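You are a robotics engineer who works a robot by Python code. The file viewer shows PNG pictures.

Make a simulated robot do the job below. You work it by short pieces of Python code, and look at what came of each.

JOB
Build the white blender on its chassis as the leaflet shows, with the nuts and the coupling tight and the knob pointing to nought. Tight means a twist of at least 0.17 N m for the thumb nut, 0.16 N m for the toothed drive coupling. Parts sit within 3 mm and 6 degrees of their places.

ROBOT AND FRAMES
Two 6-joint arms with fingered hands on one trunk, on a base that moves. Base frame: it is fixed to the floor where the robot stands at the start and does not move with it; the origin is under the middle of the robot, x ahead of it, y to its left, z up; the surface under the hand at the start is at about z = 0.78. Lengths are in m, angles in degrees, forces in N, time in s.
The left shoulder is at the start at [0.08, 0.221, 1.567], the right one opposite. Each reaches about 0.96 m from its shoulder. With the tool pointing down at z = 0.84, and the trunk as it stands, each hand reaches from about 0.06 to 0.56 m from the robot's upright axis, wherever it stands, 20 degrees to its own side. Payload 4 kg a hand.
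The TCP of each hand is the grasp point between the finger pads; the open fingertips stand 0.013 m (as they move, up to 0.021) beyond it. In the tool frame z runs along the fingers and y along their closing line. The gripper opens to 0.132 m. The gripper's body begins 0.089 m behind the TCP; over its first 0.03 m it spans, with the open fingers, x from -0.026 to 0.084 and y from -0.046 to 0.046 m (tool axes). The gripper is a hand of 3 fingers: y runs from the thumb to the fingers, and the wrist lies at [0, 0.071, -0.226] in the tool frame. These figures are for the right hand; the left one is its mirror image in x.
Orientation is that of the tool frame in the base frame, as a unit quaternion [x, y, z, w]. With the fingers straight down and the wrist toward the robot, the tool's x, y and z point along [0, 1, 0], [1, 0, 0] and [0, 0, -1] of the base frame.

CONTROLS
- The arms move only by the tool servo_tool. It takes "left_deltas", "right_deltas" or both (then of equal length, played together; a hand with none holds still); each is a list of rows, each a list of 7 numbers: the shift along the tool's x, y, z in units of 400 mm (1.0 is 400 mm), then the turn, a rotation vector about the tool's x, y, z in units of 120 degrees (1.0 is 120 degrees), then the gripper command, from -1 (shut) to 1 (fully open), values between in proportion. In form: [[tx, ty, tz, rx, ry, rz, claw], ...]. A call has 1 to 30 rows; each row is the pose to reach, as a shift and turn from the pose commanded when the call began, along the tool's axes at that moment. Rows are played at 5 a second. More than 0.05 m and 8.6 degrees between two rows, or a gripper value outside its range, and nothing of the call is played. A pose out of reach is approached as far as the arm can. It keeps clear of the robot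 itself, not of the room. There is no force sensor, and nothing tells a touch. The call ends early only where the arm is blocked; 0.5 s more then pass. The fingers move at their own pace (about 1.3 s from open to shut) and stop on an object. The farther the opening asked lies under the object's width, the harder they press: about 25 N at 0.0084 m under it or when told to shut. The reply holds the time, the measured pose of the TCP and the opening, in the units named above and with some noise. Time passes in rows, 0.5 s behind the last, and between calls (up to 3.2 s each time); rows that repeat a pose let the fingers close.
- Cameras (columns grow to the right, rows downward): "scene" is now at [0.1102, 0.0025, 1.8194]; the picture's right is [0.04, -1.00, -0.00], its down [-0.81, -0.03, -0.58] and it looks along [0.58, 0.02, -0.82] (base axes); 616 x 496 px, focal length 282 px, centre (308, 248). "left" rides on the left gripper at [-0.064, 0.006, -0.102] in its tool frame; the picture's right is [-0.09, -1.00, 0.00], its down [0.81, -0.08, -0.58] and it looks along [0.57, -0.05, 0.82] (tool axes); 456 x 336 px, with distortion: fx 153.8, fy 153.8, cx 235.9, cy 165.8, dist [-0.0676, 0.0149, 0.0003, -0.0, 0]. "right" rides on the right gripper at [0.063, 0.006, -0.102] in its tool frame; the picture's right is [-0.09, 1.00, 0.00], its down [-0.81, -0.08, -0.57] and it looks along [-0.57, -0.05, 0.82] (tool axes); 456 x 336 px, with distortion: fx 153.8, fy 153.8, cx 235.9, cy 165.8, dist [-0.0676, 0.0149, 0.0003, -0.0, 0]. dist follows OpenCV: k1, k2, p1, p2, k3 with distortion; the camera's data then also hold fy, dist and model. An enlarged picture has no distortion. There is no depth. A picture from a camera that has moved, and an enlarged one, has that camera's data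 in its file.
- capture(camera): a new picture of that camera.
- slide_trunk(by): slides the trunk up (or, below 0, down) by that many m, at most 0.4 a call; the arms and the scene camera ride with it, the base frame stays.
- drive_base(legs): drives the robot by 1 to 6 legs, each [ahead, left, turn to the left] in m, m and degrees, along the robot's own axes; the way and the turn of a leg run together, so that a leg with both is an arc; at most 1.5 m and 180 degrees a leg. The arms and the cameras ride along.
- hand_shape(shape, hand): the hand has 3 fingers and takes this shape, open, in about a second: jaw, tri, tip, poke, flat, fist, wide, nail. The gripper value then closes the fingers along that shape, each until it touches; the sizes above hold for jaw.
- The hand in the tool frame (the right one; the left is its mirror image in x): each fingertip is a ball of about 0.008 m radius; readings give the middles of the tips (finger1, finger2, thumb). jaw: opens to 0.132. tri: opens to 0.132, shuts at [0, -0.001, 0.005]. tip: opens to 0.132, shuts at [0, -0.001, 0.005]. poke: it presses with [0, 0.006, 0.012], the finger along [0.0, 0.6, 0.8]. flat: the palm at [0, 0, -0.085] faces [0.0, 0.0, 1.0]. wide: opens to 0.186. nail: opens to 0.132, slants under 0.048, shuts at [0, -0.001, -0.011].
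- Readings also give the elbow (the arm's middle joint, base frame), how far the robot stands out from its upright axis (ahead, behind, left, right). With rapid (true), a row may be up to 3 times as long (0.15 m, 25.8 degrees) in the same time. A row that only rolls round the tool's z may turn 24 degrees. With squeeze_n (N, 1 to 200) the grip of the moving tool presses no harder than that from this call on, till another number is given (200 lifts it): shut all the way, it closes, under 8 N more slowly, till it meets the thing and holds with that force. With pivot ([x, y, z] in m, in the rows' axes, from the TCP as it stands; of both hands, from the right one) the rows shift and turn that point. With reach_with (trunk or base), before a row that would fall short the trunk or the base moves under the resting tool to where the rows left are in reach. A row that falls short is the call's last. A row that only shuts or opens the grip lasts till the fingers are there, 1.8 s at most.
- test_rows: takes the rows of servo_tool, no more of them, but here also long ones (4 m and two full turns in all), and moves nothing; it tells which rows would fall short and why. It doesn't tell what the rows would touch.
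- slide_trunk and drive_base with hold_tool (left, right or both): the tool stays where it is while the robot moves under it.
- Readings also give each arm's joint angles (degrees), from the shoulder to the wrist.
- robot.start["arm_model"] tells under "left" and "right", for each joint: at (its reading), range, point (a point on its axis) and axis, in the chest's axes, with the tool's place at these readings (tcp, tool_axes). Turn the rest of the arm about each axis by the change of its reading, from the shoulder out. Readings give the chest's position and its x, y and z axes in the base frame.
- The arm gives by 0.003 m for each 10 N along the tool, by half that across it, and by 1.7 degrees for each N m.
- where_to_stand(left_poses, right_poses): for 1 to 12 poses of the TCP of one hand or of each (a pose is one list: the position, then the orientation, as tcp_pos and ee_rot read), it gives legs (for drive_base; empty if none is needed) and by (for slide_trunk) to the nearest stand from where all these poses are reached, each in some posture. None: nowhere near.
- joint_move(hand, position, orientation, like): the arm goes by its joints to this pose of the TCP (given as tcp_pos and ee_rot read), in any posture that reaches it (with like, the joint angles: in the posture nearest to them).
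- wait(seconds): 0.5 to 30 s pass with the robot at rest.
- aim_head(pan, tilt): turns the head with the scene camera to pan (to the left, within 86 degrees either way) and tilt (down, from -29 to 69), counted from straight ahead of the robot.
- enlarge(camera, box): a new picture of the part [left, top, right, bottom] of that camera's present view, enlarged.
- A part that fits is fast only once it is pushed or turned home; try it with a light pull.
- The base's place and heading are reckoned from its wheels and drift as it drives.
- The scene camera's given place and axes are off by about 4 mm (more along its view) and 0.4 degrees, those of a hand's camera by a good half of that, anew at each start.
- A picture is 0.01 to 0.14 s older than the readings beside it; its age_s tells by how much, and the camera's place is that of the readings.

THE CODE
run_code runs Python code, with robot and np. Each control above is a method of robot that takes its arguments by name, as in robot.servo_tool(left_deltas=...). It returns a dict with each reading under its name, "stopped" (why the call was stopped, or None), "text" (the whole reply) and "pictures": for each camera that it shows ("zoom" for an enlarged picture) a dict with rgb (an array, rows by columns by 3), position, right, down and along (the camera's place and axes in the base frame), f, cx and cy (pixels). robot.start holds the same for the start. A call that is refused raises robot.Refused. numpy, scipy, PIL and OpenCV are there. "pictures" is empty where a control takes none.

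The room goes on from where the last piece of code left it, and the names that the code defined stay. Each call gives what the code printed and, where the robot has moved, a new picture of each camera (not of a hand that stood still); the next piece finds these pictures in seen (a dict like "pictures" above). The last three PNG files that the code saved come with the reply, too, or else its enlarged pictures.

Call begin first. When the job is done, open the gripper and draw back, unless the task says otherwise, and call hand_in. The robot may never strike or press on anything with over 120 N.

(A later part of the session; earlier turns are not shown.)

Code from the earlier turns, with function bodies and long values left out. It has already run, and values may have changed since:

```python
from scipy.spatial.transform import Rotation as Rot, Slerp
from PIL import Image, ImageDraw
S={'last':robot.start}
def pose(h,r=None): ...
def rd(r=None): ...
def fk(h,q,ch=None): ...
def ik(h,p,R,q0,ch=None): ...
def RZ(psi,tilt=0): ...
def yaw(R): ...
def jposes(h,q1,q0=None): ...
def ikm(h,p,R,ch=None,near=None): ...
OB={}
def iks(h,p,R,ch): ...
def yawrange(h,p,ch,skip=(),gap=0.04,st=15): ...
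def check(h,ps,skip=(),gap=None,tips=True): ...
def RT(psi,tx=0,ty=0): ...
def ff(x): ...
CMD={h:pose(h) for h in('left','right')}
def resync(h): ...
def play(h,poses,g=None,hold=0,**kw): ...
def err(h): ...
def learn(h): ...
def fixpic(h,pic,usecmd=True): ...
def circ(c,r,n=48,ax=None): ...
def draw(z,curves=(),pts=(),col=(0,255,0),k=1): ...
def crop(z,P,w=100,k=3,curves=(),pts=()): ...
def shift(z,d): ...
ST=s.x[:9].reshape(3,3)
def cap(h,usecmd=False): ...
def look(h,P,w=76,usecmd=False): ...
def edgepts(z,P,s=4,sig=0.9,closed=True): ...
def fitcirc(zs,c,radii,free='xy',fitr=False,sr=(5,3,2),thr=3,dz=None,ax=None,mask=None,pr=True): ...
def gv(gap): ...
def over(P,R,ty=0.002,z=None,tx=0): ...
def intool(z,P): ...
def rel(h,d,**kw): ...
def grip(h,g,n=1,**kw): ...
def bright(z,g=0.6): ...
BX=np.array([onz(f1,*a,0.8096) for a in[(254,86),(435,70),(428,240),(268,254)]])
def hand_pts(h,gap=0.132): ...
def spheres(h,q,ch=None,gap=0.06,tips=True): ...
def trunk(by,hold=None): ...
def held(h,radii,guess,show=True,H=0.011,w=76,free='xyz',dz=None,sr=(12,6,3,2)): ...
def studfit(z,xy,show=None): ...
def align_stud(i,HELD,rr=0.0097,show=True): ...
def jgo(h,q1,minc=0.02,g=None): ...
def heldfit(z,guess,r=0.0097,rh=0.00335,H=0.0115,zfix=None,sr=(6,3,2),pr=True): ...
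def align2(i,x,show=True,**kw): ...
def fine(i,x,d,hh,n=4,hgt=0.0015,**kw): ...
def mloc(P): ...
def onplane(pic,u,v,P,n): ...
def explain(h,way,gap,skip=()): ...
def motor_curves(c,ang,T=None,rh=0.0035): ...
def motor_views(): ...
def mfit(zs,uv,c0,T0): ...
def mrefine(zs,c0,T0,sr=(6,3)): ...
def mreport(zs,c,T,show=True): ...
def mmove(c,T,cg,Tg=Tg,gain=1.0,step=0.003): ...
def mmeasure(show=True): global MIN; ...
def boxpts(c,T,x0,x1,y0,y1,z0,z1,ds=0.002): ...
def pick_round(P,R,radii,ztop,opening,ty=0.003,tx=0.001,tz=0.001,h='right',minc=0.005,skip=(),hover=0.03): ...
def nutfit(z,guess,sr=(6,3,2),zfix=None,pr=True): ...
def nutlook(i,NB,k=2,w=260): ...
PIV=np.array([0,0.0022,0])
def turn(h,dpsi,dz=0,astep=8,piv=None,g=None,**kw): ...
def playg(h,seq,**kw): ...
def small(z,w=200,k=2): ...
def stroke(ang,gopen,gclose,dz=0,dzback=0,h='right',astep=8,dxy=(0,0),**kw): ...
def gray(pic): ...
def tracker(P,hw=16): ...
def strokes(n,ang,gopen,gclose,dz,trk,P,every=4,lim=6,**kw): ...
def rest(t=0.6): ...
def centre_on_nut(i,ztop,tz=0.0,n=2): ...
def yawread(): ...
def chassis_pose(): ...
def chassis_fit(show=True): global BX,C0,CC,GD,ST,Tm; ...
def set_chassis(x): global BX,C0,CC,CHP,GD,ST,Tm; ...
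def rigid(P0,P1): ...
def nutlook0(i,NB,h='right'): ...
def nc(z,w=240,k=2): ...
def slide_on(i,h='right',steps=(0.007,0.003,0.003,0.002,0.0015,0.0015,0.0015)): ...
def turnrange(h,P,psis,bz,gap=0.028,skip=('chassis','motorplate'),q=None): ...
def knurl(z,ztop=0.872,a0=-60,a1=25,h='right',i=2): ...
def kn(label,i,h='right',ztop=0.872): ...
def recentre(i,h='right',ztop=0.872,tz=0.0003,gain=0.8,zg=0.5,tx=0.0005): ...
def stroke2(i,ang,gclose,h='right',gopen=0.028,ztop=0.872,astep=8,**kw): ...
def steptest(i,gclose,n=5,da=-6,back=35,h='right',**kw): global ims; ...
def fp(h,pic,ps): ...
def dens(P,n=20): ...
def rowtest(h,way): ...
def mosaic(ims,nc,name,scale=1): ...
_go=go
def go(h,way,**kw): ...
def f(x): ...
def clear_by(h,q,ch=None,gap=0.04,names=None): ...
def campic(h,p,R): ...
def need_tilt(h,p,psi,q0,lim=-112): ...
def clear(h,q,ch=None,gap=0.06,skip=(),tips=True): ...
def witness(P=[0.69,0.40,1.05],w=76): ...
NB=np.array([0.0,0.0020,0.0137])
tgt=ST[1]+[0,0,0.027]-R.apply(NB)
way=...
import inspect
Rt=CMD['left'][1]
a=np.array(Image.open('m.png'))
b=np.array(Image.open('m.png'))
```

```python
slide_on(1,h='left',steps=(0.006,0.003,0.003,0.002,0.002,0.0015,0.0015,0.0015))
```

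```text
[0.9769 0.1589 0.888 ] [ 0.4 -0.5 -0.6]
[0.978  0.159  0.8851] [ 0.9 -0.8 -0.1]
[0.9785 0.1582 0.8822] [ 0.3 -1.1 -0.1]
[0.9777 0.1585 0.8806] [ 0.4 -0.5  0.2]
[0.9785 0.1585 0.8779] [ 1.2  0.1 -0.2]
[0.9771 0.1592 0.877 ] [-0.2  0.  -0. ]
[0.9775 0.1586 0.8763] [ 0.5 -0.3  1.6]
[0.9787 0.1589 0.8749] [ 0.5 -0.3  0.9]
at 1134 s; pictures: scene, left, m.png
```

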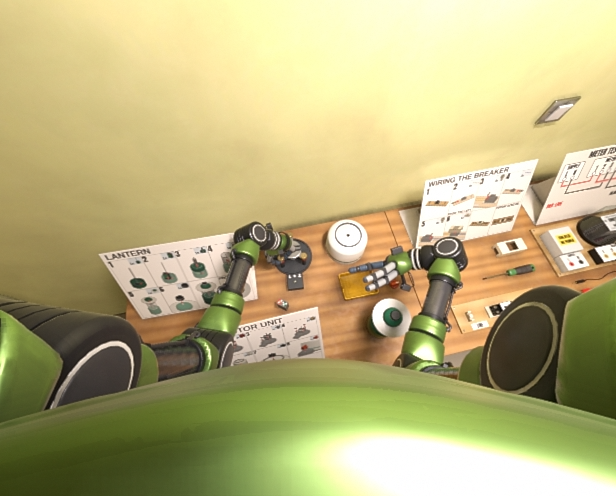

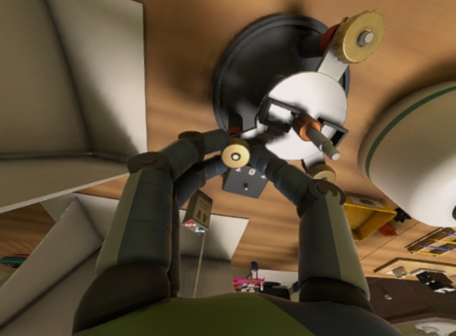

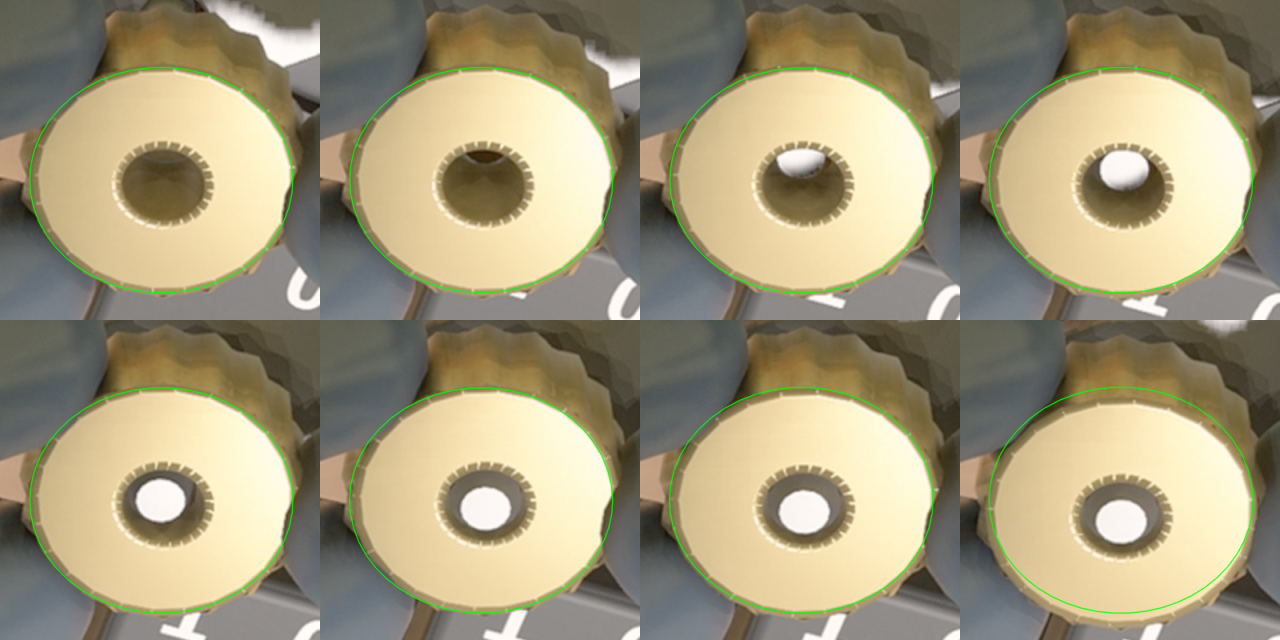

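```python
print(CMD['left'][0], PIV)
turn('left',-56,dz=0.0003,astep=5); rest(0.5)
z=look('left',ST[1]); ims_=[nc(z,200)]; print(err('left'))
for k in range(3):
    stroke2(1,-56,0.015,h='left',ztop=0.876,squeeze_n=7); rest(0.5); z=look('left',ST[1]); ims_.append(nc(z,200)); print(CMD['left'][0],err('left'))
mosaic(ims_,4,'m.png',0.8)
```

```text
[0.9778 0.1586 0.8738] [0.     0.0022 0.    ]
(array([ 0.6,  0.2, -0.4]), array([-0.01, -0.08,  0.12]))
  nut in tool [-0.5  1.6 -2.1] [0.9773 0.1602 0.876 ]
[0.9759 0.1584 0.8753] (array([-0.8,  0.6, -0.5]), array([-0.15, -0.16, -0.02]))
  nut in tool [-0.5  3.5 -0.8] [0.9781 0.1618 0.876 ]
[0.9755 0.1593 0.8758] (array([ 2.1,  1.1, -0.6]), array([-0.12, -0.05,  0.12]))
  nut in tool [-0.2  1.  -0. ] [0.977  0.1603 0.876 ]
[0.9757 0.1584 0.876 ] (array([0.5, 1.4, 0.8]), array([-0.16,  0.21,  0.12]))
at 1163 s; pictures: scene, left, m.png
```

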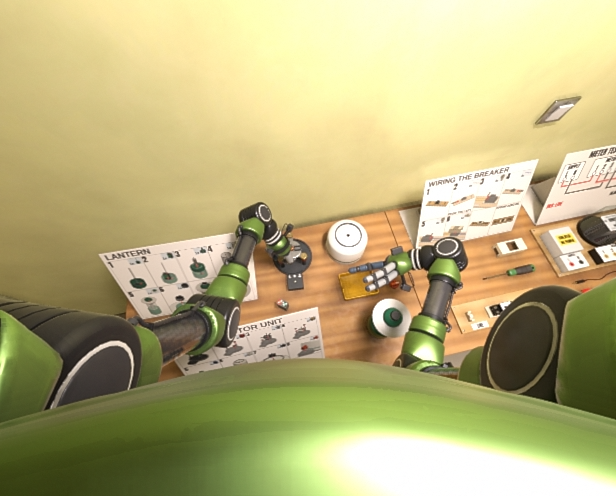

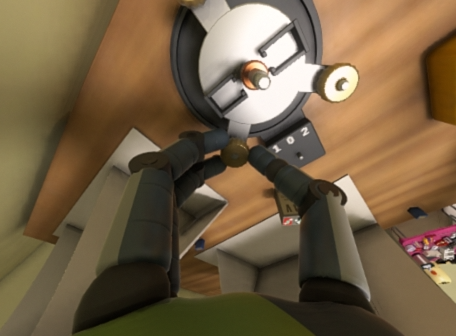

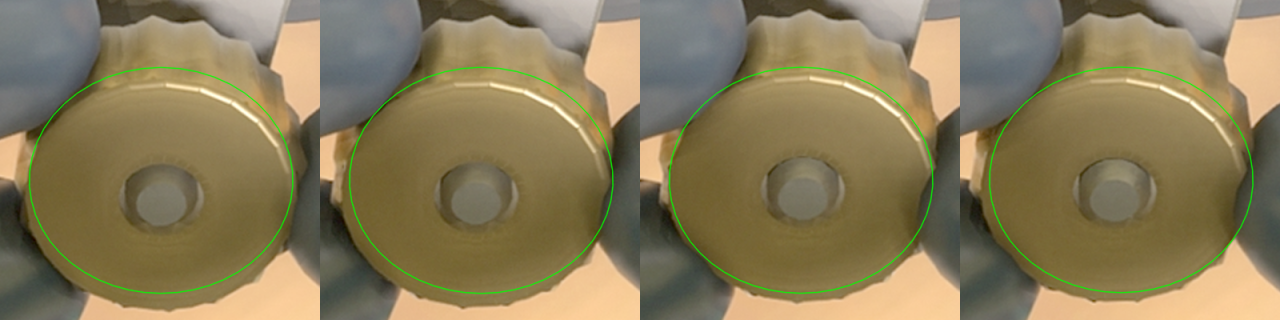

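```python
ZT=0.8755
def runL(n,i=1,h='left',ang=-56,dzs=0.00011,gc=0.015):
    global ZT
    ims_=[]
    for k in range(n):
        ZT=max(ZT-dzs,0.872)
        if k%3==2:
            stroke2(i,ang,gc,h=h,ztop=ZT); rest(0.5); z=look(h,ST[i]); ims_.append(nc(z,200)); print(k,CMD[h][0],*err(h))
        else:
            r=stroke(ang,0.028,gc,dz=-dzs,h=h); print(k,*err(h),r[h+'_finger_gap'])
    mosaic(ims_,4,'m.png',0.8)
runL(12)
```

```text
0 [0.4 1.7 1.2] [-0.08 -0.3   0.34] 0.0185
1 [0.2 1.7 0.7] [-0.23 -0.01 -0.13] 0.016
  nut in tool [-0.4  1.8  1.5] [0.9781 0.16   0.8752]
2 [0.9757 0.1581 0.8752] [ 2.3  0.5 -0.5] [-0.01 -0.08 -0.02]
3 [ 1.9  0.1 -0.5] [-0.23 -0.01  0.23] 0.0166
4 [ 0.4 -0.3  0.8] [0.06 0.14 0.23] 0.0177
  nut in tool [-0.9  2.2  0.2] [0.9785 0.1597 0.8748]
5 [0.976  0.1581 0.875 ] [-0.9 -0.6 -0.5] [ 0.1  -0.12  0.23]
6 [-0.1  0.8  0.7] [-0.04 -0.19 -0.02] 0.0173
7 [ 1.7 -0.3  1.2] [-0.05  0.17  0.23] 0.0171
  nut in tool [0.3 2.1 1.7] [0.9776 0.1598 0.8745]
8 [0.9754 0.1579 0.8741] [ 1.1 -0.4  0. ] [-0.05  0.17  0.12]
9 [ 1.  -0.4  0.2] [-0.05  0.17  0.23] 0.0171
10 [ 1.3 -0.3  0. ] [-0.15 -0.16  0.01] 0.0174
  nut in tool [-0.9  2.8 -0.7] [0.9779 0.161  0.8742]
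11 [0.9756 0.1585 0.8744] [2.  1.  0.2] [0.06 0.14 0.48]
at 1249 s; pictures: scene, m.png
```

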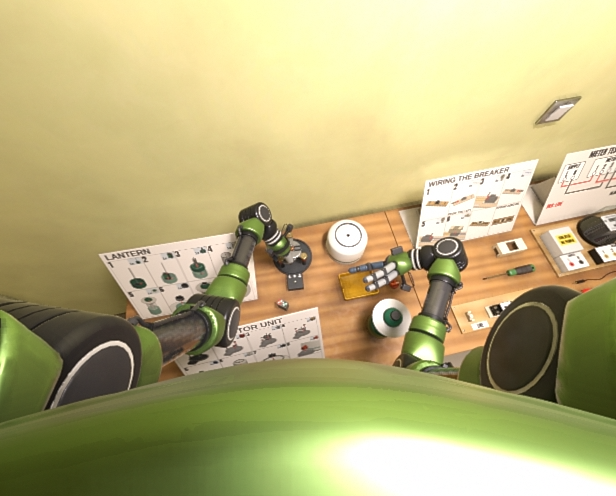

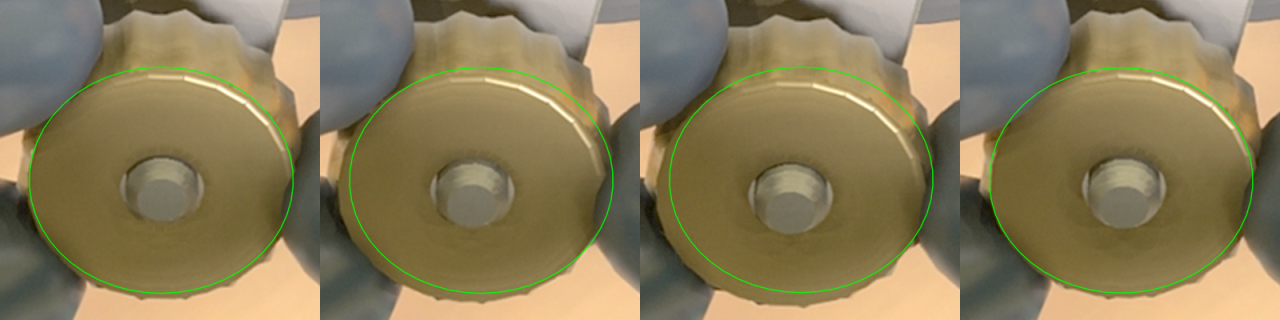

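```python
runL(12,dzs=0.00012); print(ZT)
```

```text
0 [1.5 0.8 0.5] [-0.19  0.1  -0.02] 0.0163
1 [1.4 1.2 0.3] [-0.26 -0.12  0.34] 0.0162
  nut in tool [-0.5  1.5  1.1] [0.9769 0.16   0.8738]
2 [0.9758 0.158  0.8737] [ 0.8 -1.   2. ] [-0.34  0.02 -0.02]
3 [ 0.6  1.  -0.2] [0.06 0.14 0.01] 0.016
4 [1.7 0.7 0.9] [-0.19  0.1   0.12] 0.0171
  nut in tool [1.  1.7 0.9] [0.9773 0.1602 0.8735]
5 [0.9748 0.1572 0.8732] [1.1 1.4 0.7] [-0.15 -0.16  0.01]
6 [0.7 1.7 0.9] [-0.08 -0.3  -0.02] 0.0169
7 [0.7 1.5 1.3] [ 0.03  0.03 -0.02] 0.0176
  nut in tool [-1.1  2.2 -0.1] [0.9786 0.1599 0.8731]
8 [0.9753 0.1573 0.8731] [0.5 0.9 1.5] [-0.01 -0.08  0.12]
9 [0.9 0.4 1.7] [ 0.07 -0.23 -0.13] 0.0168
10 [0.4 0.7 2. ] [ 0.03 -0.34 -0.02] 0.0156
  nut in tool [-1.   3.1  0.4] [0.9776 0.1605 0.8727]
11 [0.9754 0.1582 0.8728] [1.4 0.8 0.3] [ 0.1  -0.12  0.12]
0.8727399999999992
at 1333 s; pictures: scene, m.png
```

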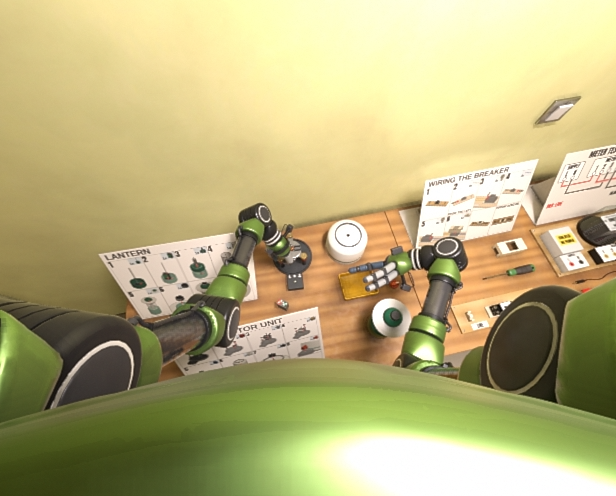

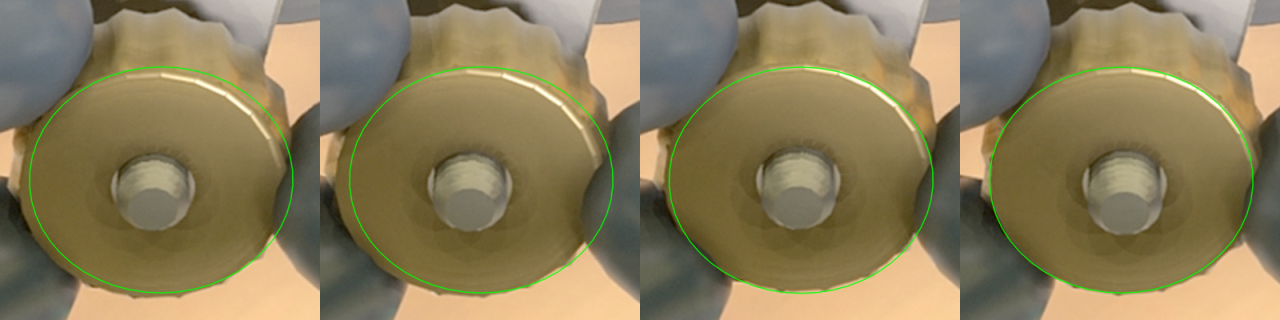

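```python
runL(3,dzs=0.00012)
z=steptest(1,0.015,n=5,da=-10,back=56,h='left',squeeze_n=7)
```

```text
0 [0.4 1.1 0.7] [-0.08 -0.3   0.34] 0.0168
1 [ 0.9  0.9 -0.1] [-0.08  0.06 -0.02] 0.0171
  nut in tool [-0.4  1.1  0.3] [0.9773 0.1597 0.8724]
2 [0.9756 0.1573 0.8726] [1.6 0.4 0.6] [ 0.07 -0.23 -0.02]
  nut in tool [0.1 1.6 1.2] [0.9771 0.1596 0.872 ]
c [0.6 1.4 1.1] [0.09 0.17 0.02] [-0.3  2.7  0.3]
t1 [0.5 1.9 0.5] [-0.36  0.24 -0.03] [-1.1  2.7  0.5]
t2 [0.5 2.2 0.8] [-0.22  0.04  0.21] [-0.6  1.9  0.9]
t3 [0.3 1.7 0.5] [-0.23 -0.06  0.23] [-0.8  2.4  0.1]
t4 [-0.4  2.1  0.7] [-0.09  0.05  0.3 ] [-0.9  2.5  0.1]
t5 [0.3 1.1 0.9] [ 0.08 -0.22  0.21] [-0.9  2.9  0.7]
at 1368 s; pictures: scene, left, m.png
```

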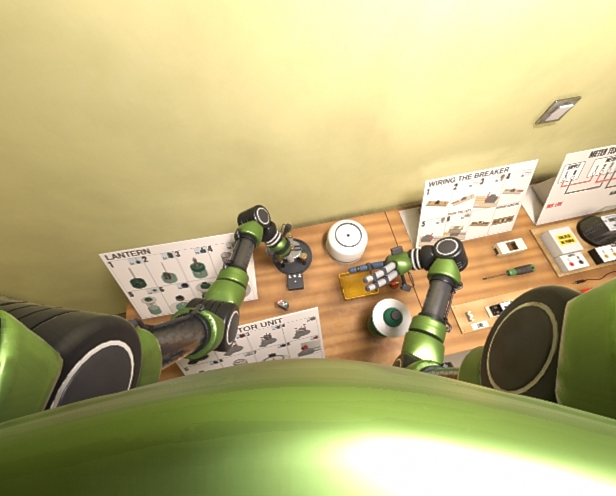

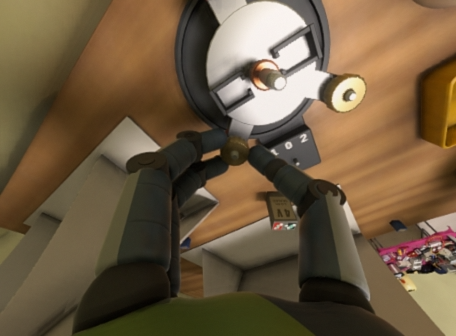

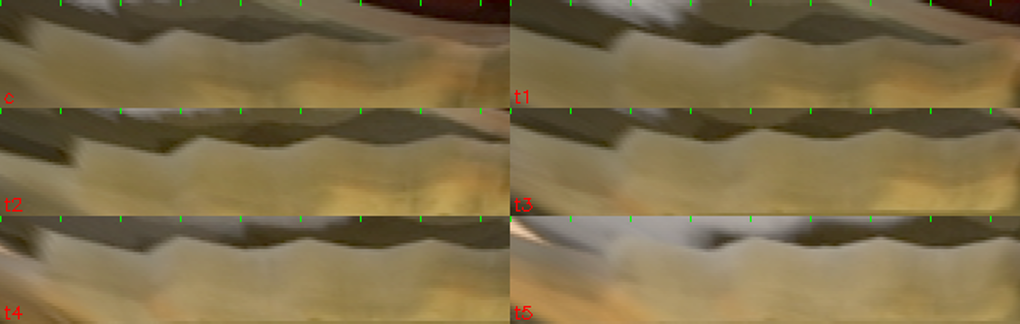

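```python
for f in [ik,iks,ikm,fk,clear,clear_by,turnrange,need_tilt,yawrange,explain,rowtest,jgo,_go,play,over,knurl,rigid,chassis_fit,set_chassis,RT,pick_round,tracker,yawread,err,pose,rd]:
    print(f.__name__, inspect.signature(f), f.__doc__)
print(list(OB.keys()))
import dis
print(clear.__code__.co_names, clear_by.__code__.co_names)
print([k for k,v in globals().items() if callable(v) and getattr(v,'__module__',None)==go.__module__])
print(rd().keys() if callable(rd) else rd)
```

```text
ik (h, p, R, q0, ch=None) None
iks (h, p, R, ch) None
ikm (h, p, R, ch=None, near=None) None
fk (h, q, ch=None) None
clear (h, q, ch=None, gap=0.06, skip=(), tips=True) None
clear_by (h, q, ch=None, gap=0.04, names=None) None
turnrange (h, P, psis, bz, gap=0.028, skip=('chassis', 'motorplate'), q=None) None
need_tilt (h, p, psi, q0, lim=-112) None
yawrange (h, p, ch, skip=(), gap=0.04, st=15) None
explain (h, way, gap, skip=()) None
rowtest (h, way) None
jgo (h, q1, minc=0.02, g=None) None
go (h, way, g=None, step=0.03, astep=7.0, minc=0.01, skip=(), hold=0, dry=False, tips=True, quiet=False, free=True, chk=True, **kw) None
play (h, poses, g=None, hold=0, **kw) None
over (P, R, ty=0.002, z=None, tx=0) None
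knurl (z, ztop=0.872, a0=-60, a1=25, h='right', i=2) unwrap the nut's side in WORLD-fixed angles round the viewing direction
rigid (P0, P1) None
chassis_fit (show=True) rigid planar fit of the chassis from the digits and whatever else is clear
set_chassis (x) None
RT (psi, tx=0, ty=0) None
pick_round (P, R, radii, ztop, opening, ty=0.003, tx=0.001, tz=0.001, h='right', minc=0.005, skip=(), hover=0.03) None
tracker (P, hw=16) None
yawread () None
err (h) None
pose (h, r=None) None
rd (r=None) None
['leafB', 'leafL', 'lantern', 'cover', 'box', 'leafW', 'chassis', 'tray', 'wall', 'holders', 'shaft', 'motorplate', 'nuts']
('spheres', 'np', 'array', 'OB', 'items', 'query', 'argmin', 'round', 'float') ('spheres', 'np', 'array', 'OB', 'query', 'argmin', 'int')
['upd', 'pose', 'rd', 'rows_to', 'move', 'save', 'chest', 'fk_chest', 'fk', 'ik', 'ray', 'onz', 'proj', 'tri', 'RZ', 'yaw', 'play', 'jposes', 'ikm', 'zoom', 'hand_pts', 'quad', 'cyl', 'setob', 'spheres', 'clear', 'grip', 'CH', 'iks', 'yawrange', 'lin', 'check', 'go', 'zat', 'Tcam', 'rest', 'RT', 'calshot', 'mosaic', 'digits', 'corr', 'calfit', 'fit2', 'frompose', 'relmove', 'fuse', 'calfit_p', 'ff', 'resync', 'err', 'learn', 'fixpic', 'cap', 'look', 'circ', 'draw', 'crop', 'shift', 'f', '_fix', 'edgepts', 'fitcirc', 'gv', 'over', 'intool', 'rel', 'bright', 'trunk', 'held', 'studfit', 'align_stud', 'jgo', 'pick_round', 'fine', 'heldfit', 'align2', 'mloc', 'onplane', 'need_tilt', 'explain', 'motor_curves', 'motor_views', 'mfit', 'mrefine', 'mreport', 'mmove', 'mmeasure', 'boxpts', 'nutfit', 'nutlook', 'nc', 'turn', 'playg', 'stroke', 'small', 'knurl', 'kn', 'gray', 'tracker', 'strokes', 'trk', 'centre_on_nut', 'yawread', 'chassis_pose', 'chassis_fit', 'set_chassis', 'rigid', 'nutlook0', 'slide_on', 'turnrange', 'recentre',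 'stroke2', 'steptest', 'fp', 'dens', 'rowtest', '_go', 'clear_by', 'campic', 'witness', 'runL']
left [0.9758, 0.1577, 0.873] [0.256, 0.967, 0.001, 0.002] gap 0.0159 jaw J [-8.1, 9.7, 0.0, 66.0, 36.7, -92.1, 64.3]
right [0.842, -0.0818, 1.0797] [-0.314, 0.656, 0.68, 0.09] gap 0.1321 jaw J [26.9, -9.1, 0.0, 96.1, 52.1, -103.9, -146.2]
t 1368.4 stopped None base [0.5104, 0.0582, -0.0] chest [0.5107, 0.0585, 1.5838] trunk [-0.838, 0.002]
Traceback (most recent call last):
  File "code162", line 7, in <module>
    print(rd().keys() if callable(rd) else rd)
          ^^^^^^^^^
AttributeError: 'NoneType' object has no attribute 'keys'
at 1368 s; pictures: none, as the robot has not moved
```

```python
import io,contextlib
def short(f):
    return ' '.join((str(i.argrepr) if i.argrepr else i.opname.lower()[:6]) for i in dis.get_instructions(f) if i.opname not in('PRECALL','RESUME','PUSH_NULL','CACHE'))
print(short(knurl)); print(); print(short(spheres)); print(); print(short(clear)); print(); print(short(iks)); print(); print(short(ikm)); print(); print(short(jgo))
```

```text
z 'tool' binary unpack p, Rt fitcirc + NULL bright + NULL z call build_ np r_ ST i binary None 2 binary ztop build_ binary 0.0105 0.0035 build_ (20, 10, 5, 3) False ('sr', 'pr') call_k unpack c, _ h 'right' bool(==) to L1 1 to L2 -1 sx np radians + NULL|self np arange + NULL|self a0, a1 0.25 call call a build_ out bright + NULL z call 'rgb' binary astype + NULL|self float call g np linspace + NULL|self -0.001 0.0135 36 call get_it to L6 dz c, Rt apply + NULL|self np c_ sx 0.0117 * np cos + NULL|self a call * 0.0117 np sin + NULL|self a call * a 0 * dz + build_ binary call + P proj + NULL z, P call uv out append + NULL|self np stack + NULL|self range + NULL 3 call get_it k swap build_ swap get_it to L5 k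 map_coordinates + NULL g Ellipsis k build_ binary uv None None build_ 1 build_ binary uv None None build_ 0 build_ binary build_ 1 ('order',) call_k list_a to L4 end_fo pop_to swap k -1 call call pop_to to L3 end_fo pop_to np repeat + NULL|self np array + NULL|self out call None None -1 build_ binary 2 0 call intool + NULL z, c call build_ return swap pop_to swap k rerais

fk + NULL h, q ch call unpack p, R P build_ L p OFFZ + p, P OFFZ + P np linspace + NULL|self 0 1 8 call get_it to L2 t, L append + NULL|self P 1 binary P 3 binary P 1 binary - t * + 0.065 'upper' build_ call pop_to to L1 end_fo pop_to P 5 binary P 4 binary - d, d np linalg norm + NULL|self d call /= d np arange + NULL|self 0.03 0.35 0.02 call get_it to L6 t, L append + NULL|self P 5 binary d, t * - t 0.18 bool(>) to L4 0.052 to L5 0.042 'fore' build_ call pop_to to L3 end_fo pop_to enumerate + NULL hand_pts + NULL h, gap call call get_it to L9 unpack i unpack c, r tips to_boo to L8 i 5 bool(>) to L8 to L7 L append + NULL|self p, R apply + NULL|self c call + r 'hand%d' i % build_ call pop_to to L7 end_fo pop_to L return

spheres + NULL h, q ch, gap tips call L np array + NULL|self L get_it l swap build_ swap get_it to L2 l, l 0 binary list_a to L1 end_fo pop_to swap l call C np array + NULL|self L get_it l swap build_ swap get_it to L4 l, l 1 binary list_a to L3 end_fo pop_to swap l call rad (9,) best OB items + NULL|self call get_it to L8 unpack n, T n, skip contai to L6 to L5 T query + NULL|self C call 0 binary rad - d, d argmin + NULL|self call i d, i binary best 0 binary bool(<) to L7 to L5 round + NULL float + NULL d, i binary call 3 call n, L i binary 2 binary build_ best to L5 end_fo pop_to best return swap pop_to swap l rerais swap pop_to swap l rerais

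None best build_ (0, 30, 0, 60, 0, -100, 0) list_e seeds 1 binary seeds -1 binary build_ get_it to L5 s ik + NULL h np array + NULL|self p float call R, s ch call unpack q, e best to L2 e, best 1 binary bool(<) to L3 q, e build_ best e 0.5 bool(<) to L4 to L1 pop_to best return end_fo pop_to best return

np array + NULL|self near to L1 S 'last' binary h '_joint angles' + binary to L2 near float call near None best near build_ (10, 20, 0, 80, -35, -90, -110) list_e build_ (10, 20, 0, 80, 35, -90, 110) list_e build_ (10, 20, 0, 80, 0, -100, 0) list_e build_ get_it to L10 s ik + NULL h np array + NULL|self p float call R, s ch call unpack q, e e 0.5 > e 0.5 bool(>) to L4 e to L5 np abs + NULL|self q, near - call max + NULL|self call build_ k best to L6 k, best 0 binary bool(<) to L7 k, q e build_ best e 0.5 bool(<) to L8 to L3 s, near is_op to L9 to L3 pop_to to L11 end_fo pop_to best 1 binary best 2 binary build_ return

jposes + NULL h, q1 call ps check + NULL h, ps call c print + NULL 'check' c call pop_to c 0 binary 0 binary minc bool(>=) to L1 c 1 binary 1 bool(<) to L2 load_a raise_ resync + NULL h call pop_to play + NULL h, ps g call pop_to rest + NULL 0.5 call pop_to learn + NULL h call pop_to None
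at 1368 s; pictures: none, as the robot has not moved
```

```python
def tiltR(psi,az,t):
    "hand body leans toward azimuth az by t"
    a=np.radians(az); ax=np.array([-np.sin(a),np.cos(a),0]); return Rot.from_rotvec(ax*np.radians(t))*RZ(psi)
TIPS={'right':np.array([[0.012,0.008,0.005],[-0.012,0.008,0.005],[0,-0.009,0.004]])}; TIPS['left']=TIPS['right']
def tcp_for(H,R,h='right'):
    T=R.apply(TIPS[h]); k=np.argmin(T[:,2]); return H+[0,0,0.008]-T[k],k,T[:,2]-T[k,2]
def armdist(hA,qA,hB,qB,gA=0.0,gB=0.028,ch=None):
    A=spheres(hA,qA,ch,gA,True); B=spheres(hB,qB,ch,gB,True)
    CA=np.array([l[0] for l in A]); CB=np.array([l[0] for l in B]); D=np.linalg.norm(CA[:,None]-CB[None],axis=2)-np.array([l[1] for l in A])[:,None]-np.array([l[1] for l in B])[None]
    i,j=np.unravel_index(D.argmin(),D.shape); return round(D[i,j],3),A[i][2],B[j][2]
print(BX, hand_pts('right',0.0))
H=np.array([0.892,0.088,0.8096])
qL=[ikm('left',CMD['left'][0],RZ(p))[0] for p in (110,85,56)]
res=[]
for psi in range(-180,180,30):
  for az in (-60,-90,-120,-150):
    for t in (15,25,35):
        R=tiltR(psi,az,t); p,k,dz=tcp_for(H,R); q,e=ikm('right',p,R)
        if e>0.5: continue
        c=clear('right',q,None,0.0,('chassis',),True); d=min(armdist('right',q,'left',x) for x in qL)
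        res.append((min(c[0],d[0]-0.02),psi,az,t,k,c,d,q.round()))
res.sort(key=lambda r:-r[0])
for r in res[:25]: print(r)
```

```text
[[0.9334 0.1429 0.8096]
 [0.9397 0.0859 0.8096]
 [0.8844 0.0784 0.8096]
 [0.8775 0.1363 0.8096]] [([0, -0.008, 0.004], 0.009), ([0.012, 0.008, 0.005], 0.009), ([-0.012, 0.008, 0.005], 0.009), ([0, -0.0242, -0.014], 0.011), ([0.013, 0.0242, -0.014], 0.011), ([-0.013, 0.0242, -0.014], 0.011), ([0, -0.0404, -0.035], 0.014), ([0.013, 0.0404, -0.035], 0.014), ([-0.013, 0.0404, -0.035], 0.014), ([0, -0.036199999999999996, -0.062], 0.014), ([0.013, 0.036199999999999996, -0.062], 0.014), ([-0.013, 0.036199999999999996, -0.062], 0.014), ([0, -0.032, -0.085], 0.016), ([0.013, 0.032, -0.085], 0.016), ([-0.013, 0.032, -0.085], 0.016), ([0, 0, -0.125], 0.05), ([0.064, 0.006, -0.112], 0.024), ([0, 0.02, -0.16], 0.048), ([0, 0.045, -0.195], 0.048), ([0, 0.071, -0.226], 0.06)]
(np.float64(0.027), -90, -90, 35, np.int64(0), (0.043, 'lantern', 'fore'), (np.float64(0.047), 'hand6', 'hand6'), array([ -13.,    3.,    0.,   49.,  -94.,   71., -126.]))
(np.float64(0.024999999999999998), 150, -90, 35, np.int64(0), (0.03, 'nuts', 'hand6'), (np.float64(0.045), 'hand15', 'hand6'), array([-31.,  -5.,   0.,  70., -15., -31., -99.]))
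(0.023, 120, -90, 35, np.int64(2), (0.023, 'leafB', 'fore'), (np.float64(0.047), 'hand11', 'hand6'), array([-33.,  -3.,   0.,  71., -14., -54., -74.]))
(np.float64(0.021), -60, -150, 35, np.int64(1), (0.023, 'leafB', 'hand19'), (np.float64(0.041), 'hand16', 'hand9'), array([-30.,  -8.,   0.,  70.,  62., -47.,  38.]))
(np.float64(0.021), -30, -120, 35, np.int64(1), (0.026, 'box', 'hand6'), (np.float64(0.041), 'hand16', 'hand9'), array([-21.,  -0.,   0.,  62.,  53., -76.,  17.]))
(np.float64(0.02), -90, -120, 35, np.int64(1), (0.034, 'lantern', 'hand19'), (np.float64(0.04), 'hand6', 'hand6'), array([ -18.,   -4.,    0.,   58.,  -90.,   57., -139.]))
(0.02, -90, -150, 35, np.int64(1), (0.02, 'leafB', 'hand19'), (np.float64(0.051), 'hand6', 'hand6'), array([ -31.,  -10.,    0.,   68.,  -90.,   33., -143.]))
(np.float64(0.018), -90, -90, 25, np.int64(0), (0.039, 'nuts', 'hand16'), (np.float64(0.038), 'hand16', 'hand6'), array([ -18.,   -0.,    0.,   59., -104.,   63., -114.]))
(np.float64(0.018), -60, -120, 35, np.int64(1), (0.04, 'box', 'hand6'), (np.float64(0.038), 'hand16', 'hand9'), array([ -18.,   -1.,    0.,   59., -109.,   69., -150.]))
(np.float64(0.016999999999999998), -180, -90, 35, np.int64(0), (0.02, 'nuts', 'hand6'), (np.float64(0.037), 'hand9', 'hand6'), array([ -28.,   -7.,    0.,   69.,   25.,  -12., -162.]))
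(np.float64(0.015000000000000003), -120, -120, 25, np.int64(0), (0.027, 'leafB', 'hand19'), (np.float64(0.035), 'hand6', 'hand6'), array([ -29.,   -9.,    0.,   68.,  -85.,   28., -109.]))
(np.float64(0.015000000000000003), -90, -120, 25, np.int64(1), (0.051, 'nuts', 'hand16'), (np.float64(0.035), 'hand9', 'hand6'), array([ -22.,   -4.,    0.,   64., -103.,   52., -121.]))
(np.float64(0.014000000000000002), -90, -150, 25, np.int64(1), (0.021, 'leafB', 'hand19'), (np.float64(0.034), 'hand16', 'hand9'), array([ -31.,   -8.,    0.,   70., -111.,   36., -117.]))
(0.013, -30, -150, 35, np.int64(1), (0.013, 'box', 'hand6'), (np.float64(0.039), 'hand7', 'hand6'), array([-33.,  -6.,   0.,  71.,  40., -58.,  33.]))
(np.float64(0.012), -30, -150, 25, np.int64(1), (0.014, 'box', 'hand6'), (np.float64(0.032), 'hand7', 'hand6'), array([-33.,  -1.,   0.,  69.,  37., -69.,  41.]))
(np.float64(0.012), 0, -120, 35, np.int64(1), (0.037, 'box', 'hand6'), (np.float64(0.032), 'hand7', 'hand6'), array([-25.,  -0.,   0.,  65.,  35., -79.,   4.]))
(np.float64(0.012), 150, -60, 35, np.int64(2), (0.035, 'nuts', 'hand15'), (np.float64(0.032), 'hand15', 'hand6'), array([ -28.,    2.,    0.,   66.,   -0.,  -49., -116.]))
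(0.011, 120, -90, 25, np.int64(2), (0.011, 'leafB', 'fore'), (np.float64(0.038), 'hand15', 'hand6'), array([-39.,  -0.,   0.,  70., -22., -63., -68.]))
(np.float64(0.009999999999999998), 0, -90, 35, np.int64(1), (0.036, 'nuts', 'hand7'), (np.float64(0.03), 'hand7', 'hand6'), array([-19.,  13.,   0.,  45.,  39., -93.,  -5.]))
(np.float64(0.009999999999999998), 30, -90, 35, np.int64(1), (0.039, 'nuts', 'hand8'), (np.float64(0.03), 'hand7', 'hand6'), array([-23.,  10.,   0.,  53.,  22., -91., -23.]))
(np.float64(0.009999999999999998), 150, -90, 25, np.int64(0), (0.01, 'leafB', 'fore'), (np.float64(0.03), 'hand15', 'hand6'), array([-37.,  -3.,   0.,  71., -27., -42., -90.]))
(np.float64(0.008), -120, -120, 15, np.int64(0), (0.013, 'leafB', 'hand19'), (np.float64(0.028), 'hand9', 'hand6'), array([-33.,  -7.,   0.,  71.,  62., -25., 104.]))
(np.float64(0.006999999999999999), 0, -120, 25, np.int64(1), (0.034, 'box', 'hand6'), (np.float64(0.027), 'hand7', 'hand6'), array([-29.,   4.,   0.,  63.,  30., -85.,  14.]))
(np.float64(0.006999999999999999), 0, -150, 35, np.int64(2), (0.019, 'leafB', 'fore'), (np.float64(0.027), 'hand7', 'hand6'), array([-34.,  -4.,   0.,  72.,  20., -69.,  21.]))
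(np.float64(0.005999999999999998), -60, -90, 35, np.int64(1), (0.039, 'nuts', 'hand16'), (np.float64(0.026), 'hand16', 'hand6'), array([ -13.,   13.,    0.,   38., -108.,   84., -147.]))
at 1368 s; pictures: none, as the robot has not moved
```

```python
z=look('right',np.array([0.92,0.10,0.80]),76); Image.fromarray(bright(z)['rgb'].astype('uint8')).resize((1000,1000)).save('m.png'); print(z['position'])
H=np.array([0.892,0.088,0.8096])
for psi,az,t in [(-30,-120,35),(-25,-115,40),(-20,-110,40),(-25,-115,45),(-15,-115,42)]:
    R=tiltR(psi,az,t); p,k,dz=tcp_for(H,R); q,e=ikm('right',p,R,near=[-21,0,0,62,53,-76,17])
    print(psi,az,t,e.round(2),q.round(),dz.round(4),clear_by('right',q,None,0.0),min(armdist('right',q,'left',x) for x in qL))
```

```text
[ 0.819  -0.2048  1.0555]
Traceback (most recent call last):
  File "code165", line 5, in <module>
    print(psi,az,t,e.round(2),q.round(),dz.round(4),clear_by('right',q,None,0.0),min(armdist('right',q,'left',x) for x in qL))
                                                    ~~~~~~~~^^^^^^^^^^^^^^^^^^^^
  File "code146", line 7, in clear_by
    for n in names:
             ^^^^^
TypeError: 'NoneType' object is not iterable
at 1368 s; pictures: m.png
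```

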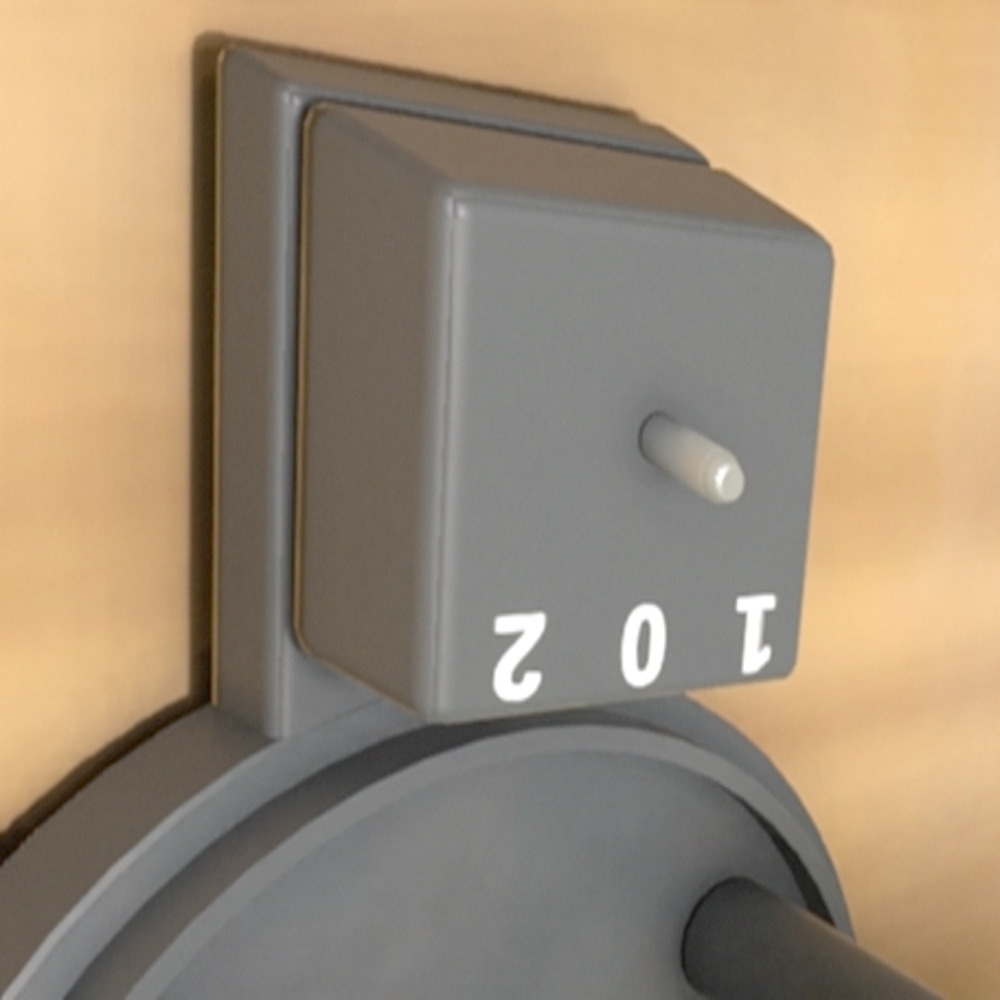

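```python
NM=['leafB','lantern','box','nuts','cover','tray']
for psi,az,t in [(-30,-120,35),(-25,-115,40),(-20,-110,40),(-25,-115,45),(-15,-115,42)]:
    R=tiltR(psi,az,t); p,k,dz=tcp_for(H,R); q,e=ikm('right',p,R,near=[-21,0,0,62,53,-76,17])
    print(psi,az,t,round(e,2),q.round(),dz.round(4),clear_by('right',q,None,0.0,NM),min(armdist('right',q,'left',x) for x in qL))
print(short(check)); print(short(jposes)); print(short(_go))
```

```text
-30 -120 35 0.0 [-21.  -0.   0.  62.  53. -76.  17.] [0.0138 0.     0.0077] {'leafB': (71, 'fore'), 'lantern': (85, 'fore'), 'box': (26, 'hand6'), 'nuts': (41, 'hand7'), 'cover': (113, 'hand19'), 'tray': (102, 'hand8')} (np.float64(0.041), 'hand16', 'hand9')
-25 -115 40 0.0 [-18.   1.   0.  58.  54. -79.   7.] [0.0154 0.     0.0085] {'leafB': (82, 'fore'), 'lantern': (75, 'fore'), 'box': (30, 'hand6'), 'nuts': (41, 'hand7'), 'cover': (100, 'hand19'), 'tray': (98, 'hand15')} (np.float64(0.043), 'hand7', 'hand6')
-20 -110 40 0.0 [-17.   3.   0.  55.  52. -83.   3.] [0.0154 0.     0.0085] {'leafB': (85, 'fore'), 'lantern': (81, 'fore'), 'box': (34, 'hand6'), 'nuts': (39, 'hand7'), 'cover': (91, 'hand19'), 'tray': (96, 'hand15')} (np.float64(0.041), 'hand7', 'hand6')
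-25 -115 45 0.0 [-16.   1.   0.  55.  58. -79.  -0.] [0.017  0.     0.0092] {'leafB': (89, 'fore'), 'lantern': (60, 'fore'), 'box': (32, 'hand6'), 'nuts': (44, 'hand7'), 'cover': (93, 'hand19'), 'tray': (88, 'hand15')} (np.float64(0.047), 'hand7', 'hand6')
-15 -115 42 0.0 [-18.   1.   0.  59.  50. -79.  -1.] [0.0158 0.     0.0067] {'leafB': (79, 'fore'), 'lantern': (77, 'fore'), 'box': (33, 'hand6'), 'nuts': (44, 'hand7'), 'cover': (103, 'hand19'), 'tray': (94, 'hand15')} (np.float64(0.04), 'hand7', 'hand6')
np array + NULL|self S 'last' binary h '_joint angles' + binary float call q (9,) worst 0 emax 0 jump pose + NULL h call 0 binary fk + NULL h, q call 0 binary - off gap to L1 GR h binary 1 + 0.066 * to L2 gap gap ps get_it to L5 unpack p, R ik + NULL h, p off - R, q call unpack q1, e max + NULL emax, e call emax max + NULL jump np abs + NULL|self q1, q - call max + NULL|self call call jump, q1 q clear + NULL h, q None gap, skip tips call c c 0 binary worst 0 binary bool(<) to L4 to L3 c worst to L3 end_fo pop_to worst round + NULL float + NULL emax call 1 call round + NULL float + NULL jump call call q round + NULL|self call build_ return
np array + NULL|self q0 to L1 S 'last' binary h '_joint angles' + binary to L2 q0 float call q0 np array + NULL|self q1 float call q1 pose + NULL h call 0 binary fk + NULL h S 'last' binary h '_joint angles' + binary call 0 binary - off range + NULL 1 200 call get_it to L7 n range + NULL n 1 + call get_it k swap build_ swap get_it to L5 k fk + NULL h, q0 q1, q0 - k * n / + call None 2 binary list_a to L4 end_fo pop_to ps k all + NULL <code object <genexpr> at 0x7f1d15bdb690, file "code8", line 19> make_f zip + NULL ps, ps 1 None binary call get_it call call to_boo to L6 to L3 pop_to to L8 end_fo pop_to ps 1 None binary get_it p R swap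 build_ swap get_it to L10 unpack p, R p, off + R build_ list_a to L9 end_fo pop_to swap R p return swap pop_to swap k rerais swap pop_to swap R p rerais
CMD h binary unpack p0, R0 build_ ps way get_it to L6 unpack p R R to L2 R0 R to L3 isinstance + NULL R Rot call to_boo to L3 RZ + NULL R call R np array + NULL|self p to L4 p0 to L5 p float call p ps lin + NULL p0, R0 p R step, astep call += ps p R R0, p0 to L1 end_fo pop_to max + NULL GR h binary g to L7 -1 to L8 g call 1 + 0.066 * gap chk to_boo to L13 check + NULL h ps skip max + NULL gap 0.02 call tips call c quiet to_boo to L9 c 0 binary 0 binary minc bool(<) to L9 c 1 binary 1 bool(>) to L10 print + NULL 'check' c call pop_to dry to_boo to L11 None c 0 binary 0 binary minc bool(<) to L12 c 1 binary 1 bool(>) to L13 Exception + NULL 'path not clear' call raise_ play + NULL h ps g, hold build_ build_ kw dict_m call_f r rest + NULL 0.5 call r quiet to_boo to L14 print + NULL 'err' build_ err + NULL h call list_e 'gap' list_a r h '_finger_gap' + binary list_a INTRINSIC_LIST_TO_TUPLE call_f pop_to free to_boo to L15 learn + NULL h call pop_to r return
at 1368 s; pictures: none, as the robot has not moved
```

```python
RH=tiltR(-25,-115,42); PH,k,dz=tcp_for(H,RH)
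hov=PH+[0.0,-0.035,0.09]
qh,e=ikm('right',hov,RH,near=[-21,0,0,62,53,-76,17]); print(qh.round(),e)
def Q(h): return np.array(S['last'][h+'_joint angles'],float)
q0=Q('right')
for t in np.linspace(0,1,11):
    q=q0+(qh-q0)*t; print(round(t,1),fk('right',q)[0].round(3),clear('right',q,None,0.0,(),True),armdist('right',q,'left',Q('left')))
```

```text
[-11.  -8.   0.  84.  53. -94.  15.] 5.029168268215312e-13
0.0 [ 0.837 -0.084  1.08 ] (0.067, 'lantern', 'hand16') (np.float64(0.221), 'hand0', 'hand15')
0.1 [ 0.855 -0.06   1.086] (0.075, 'lantern', 'hand16') (np.float64(0.195), 'hand0', 'hand15')
0.2 [ 0.873 -0.038  1.086] (0.09, 'lantern', 'hand16') (np.float64(0.169), 'hand0', 'hand15')
0.3 [ 0.892 -0.017  1.08 ] (0.097, 'lantern', 'hand15') (np.float64(0.142), 'hand0', 'hand15')
0.4 [0.908 0.001 1.068] (0.098, 'lantern', 'hand15') (np.float64(0.117), 'hand0', 'hand15')
0.5 [0.92  0.018 1.05 ] (0.099, 'lantern', 'hand15') (np.float64(0.093), 'hand0', 'hand15')
0.6 [0.927 0.032 1.027] (0.101, 'lantern', 'hand15') (np.float64(0.072), 'hand0', 'hand15')
0.7 [0.928 0.044 1.001] (0.097, 'leafB', 'hand16') (np.float64(0.054), 'hand1', 'hand15')
0.8 [0.921 0.053 0.973] (0.082, 'leafB', 'hand15') (np.float64(0.048), 'hand1', 'hand15')
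0.9 [0.908 0.058 0.945] (0.068, 'leafB', 'hand15') (np.float64(0.044), 'hand1', 'hand9')
1.0 [0.887 0.061 0.919] (0.054, 'leafB', 'hand15') (np.float64(0.045), 'hand1', 'hand6')
at 1368 s; pictures: none, as the robot has not moved
```

```python
p0,R0=CMD['left']; playg('left',[(p0,R0,gv(0.028))]*2); print(yaw(R0)); turn('left',108-yaw(R0)); rest(0.5)
grip('right',-1,2,squeeze_n=25)
jgo('right',qh); rd()
z=look('right',H,120); print(z['tool'][0],hov)
cs=[np.vstack([BX,BX[:1]]),circ(H,0.003)]
mosaic([crop(bright(z),H,300,1.6,cs)],1,'m.png')
```

```text
60.13213412090636
gap 0.0 [[0.0125, 0.0026, 0.0029], [-0.0114, 0.0019, 0.0037], [0.0005, -0.0005, 0.0007]] 
check ((0.054, 'leafB', 'hand15'), 0.0, 8, array([-11.,  -8.,   0.,  84.,  53., -94.,  15.]))
left [0.9774, 0.1561, 0.872] [-0.157, 0.988, 0.0, 0.002] gap 0.0279 jaw J [-8.6, 0.6, 0.0, 77.1, 40.0, -63.2, 102.6]
right [0.892, 0.0621, 0.9153] [0.788, 0.501, 0.303, -0.192] gap 0.0 jaw J [-10.7, -7.9, 0.0, 83.4, 52.3, -94.1, 14.6]
t 1383.7 stopped None base [0.5104, 0.0582, -0.0] chest [0.5107, 0.0595, 1.5843] trunk [-0.838, 0.002]
[0.8926 0.0619 0.9155] [0.8871 0.0614 0.9193]
Traceback (most recent call last):
  File "code168", line 6, in <module>
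    mosaic([crop(bright(z),H,300,1.6,cs)],1,'m.png')
            ~~~~^^^^^^^^^^^^^^^^^^^^^^^^
  File "code34", line 21, in crop
    im=np.pad(im,((h,h),(h,h),(0,0))); u=int(np.clip(u,0,im.shape[1]-2*h)); v=int(np.clip(v,0,im.shape[0]-2*h)); return im[v:v+2*h,u:u+2*h]
TypeError: `pad_width` must be of integral type.
at 1384 s; pictures: scene, right, left, 1741_zoom.png
```

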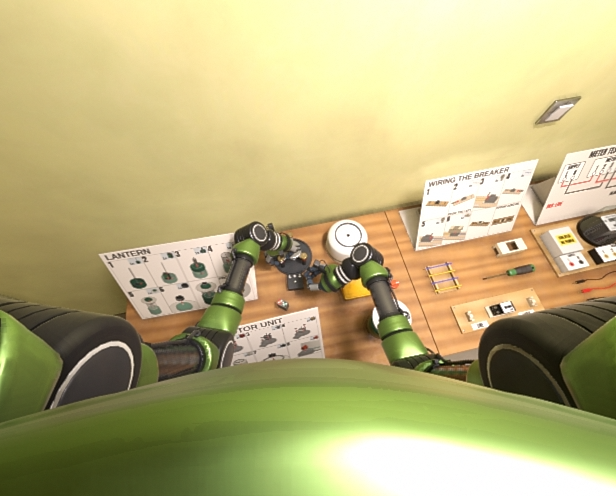

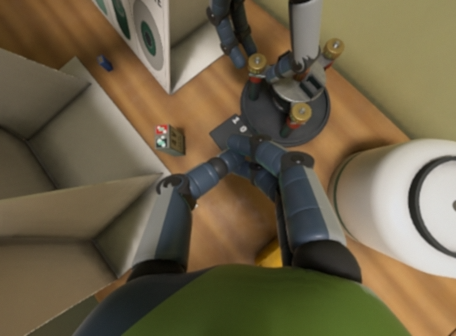

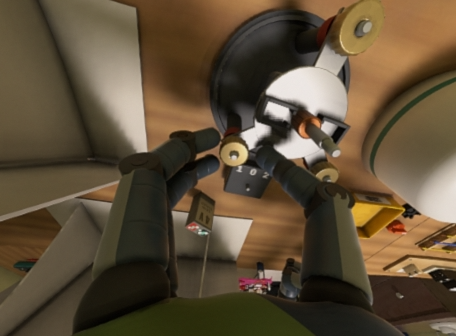

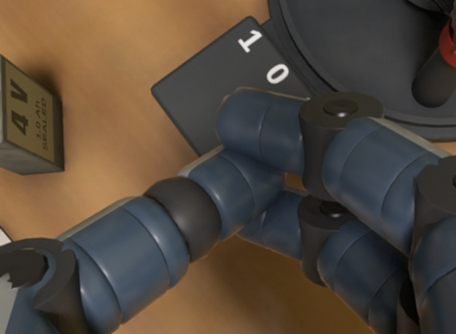

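```python
TIPS['right']=np.array([[0.0125,0.0023,0.0033],[-0.0116,0.0019,0.0037],[0.0005,-0.0005,0.0007]])
PH,k,dz=tcp_for(H,RH); print(PH,k)
go('right',[(PH+[0,-0.01,0.04],RH),(PH+[0,0,0.006],RH)],step=0.012,skip=('chassis',)); 
def boxlook(hs=('left',),w=76):
    out=[]
    for h in hs:
        z=look(h,np.array([0.9,0.10,0.81]),w); o='right' if h=='left' else 'left'
        out.append(crop(bright(z),np.array([0.9,0.10,0.81]),280,2,[np.vstack([BX,BX[:1]]),circ(H,0.003)]))
    return out
mosaic(boxlook(('left','right')),2,'m.png'); print(pose('right')[0]+pose('right')[1].apply(TIPS['right'][1]))
```

```text
[0.8929 0.0944 0.8281] 1
check ((0.033, 'box', 'hand6'), 0.0, 4, array([-16.,   0.,   0.,  59.,  55., -81.,   5.]))
err [-0.9 -0.5 -0.8] [ 0.   -0.06 -0.13] gap 0.0
[0.8911 0.0875 0.8228]
at 1386 s; pictures: scene, right, m.png
```

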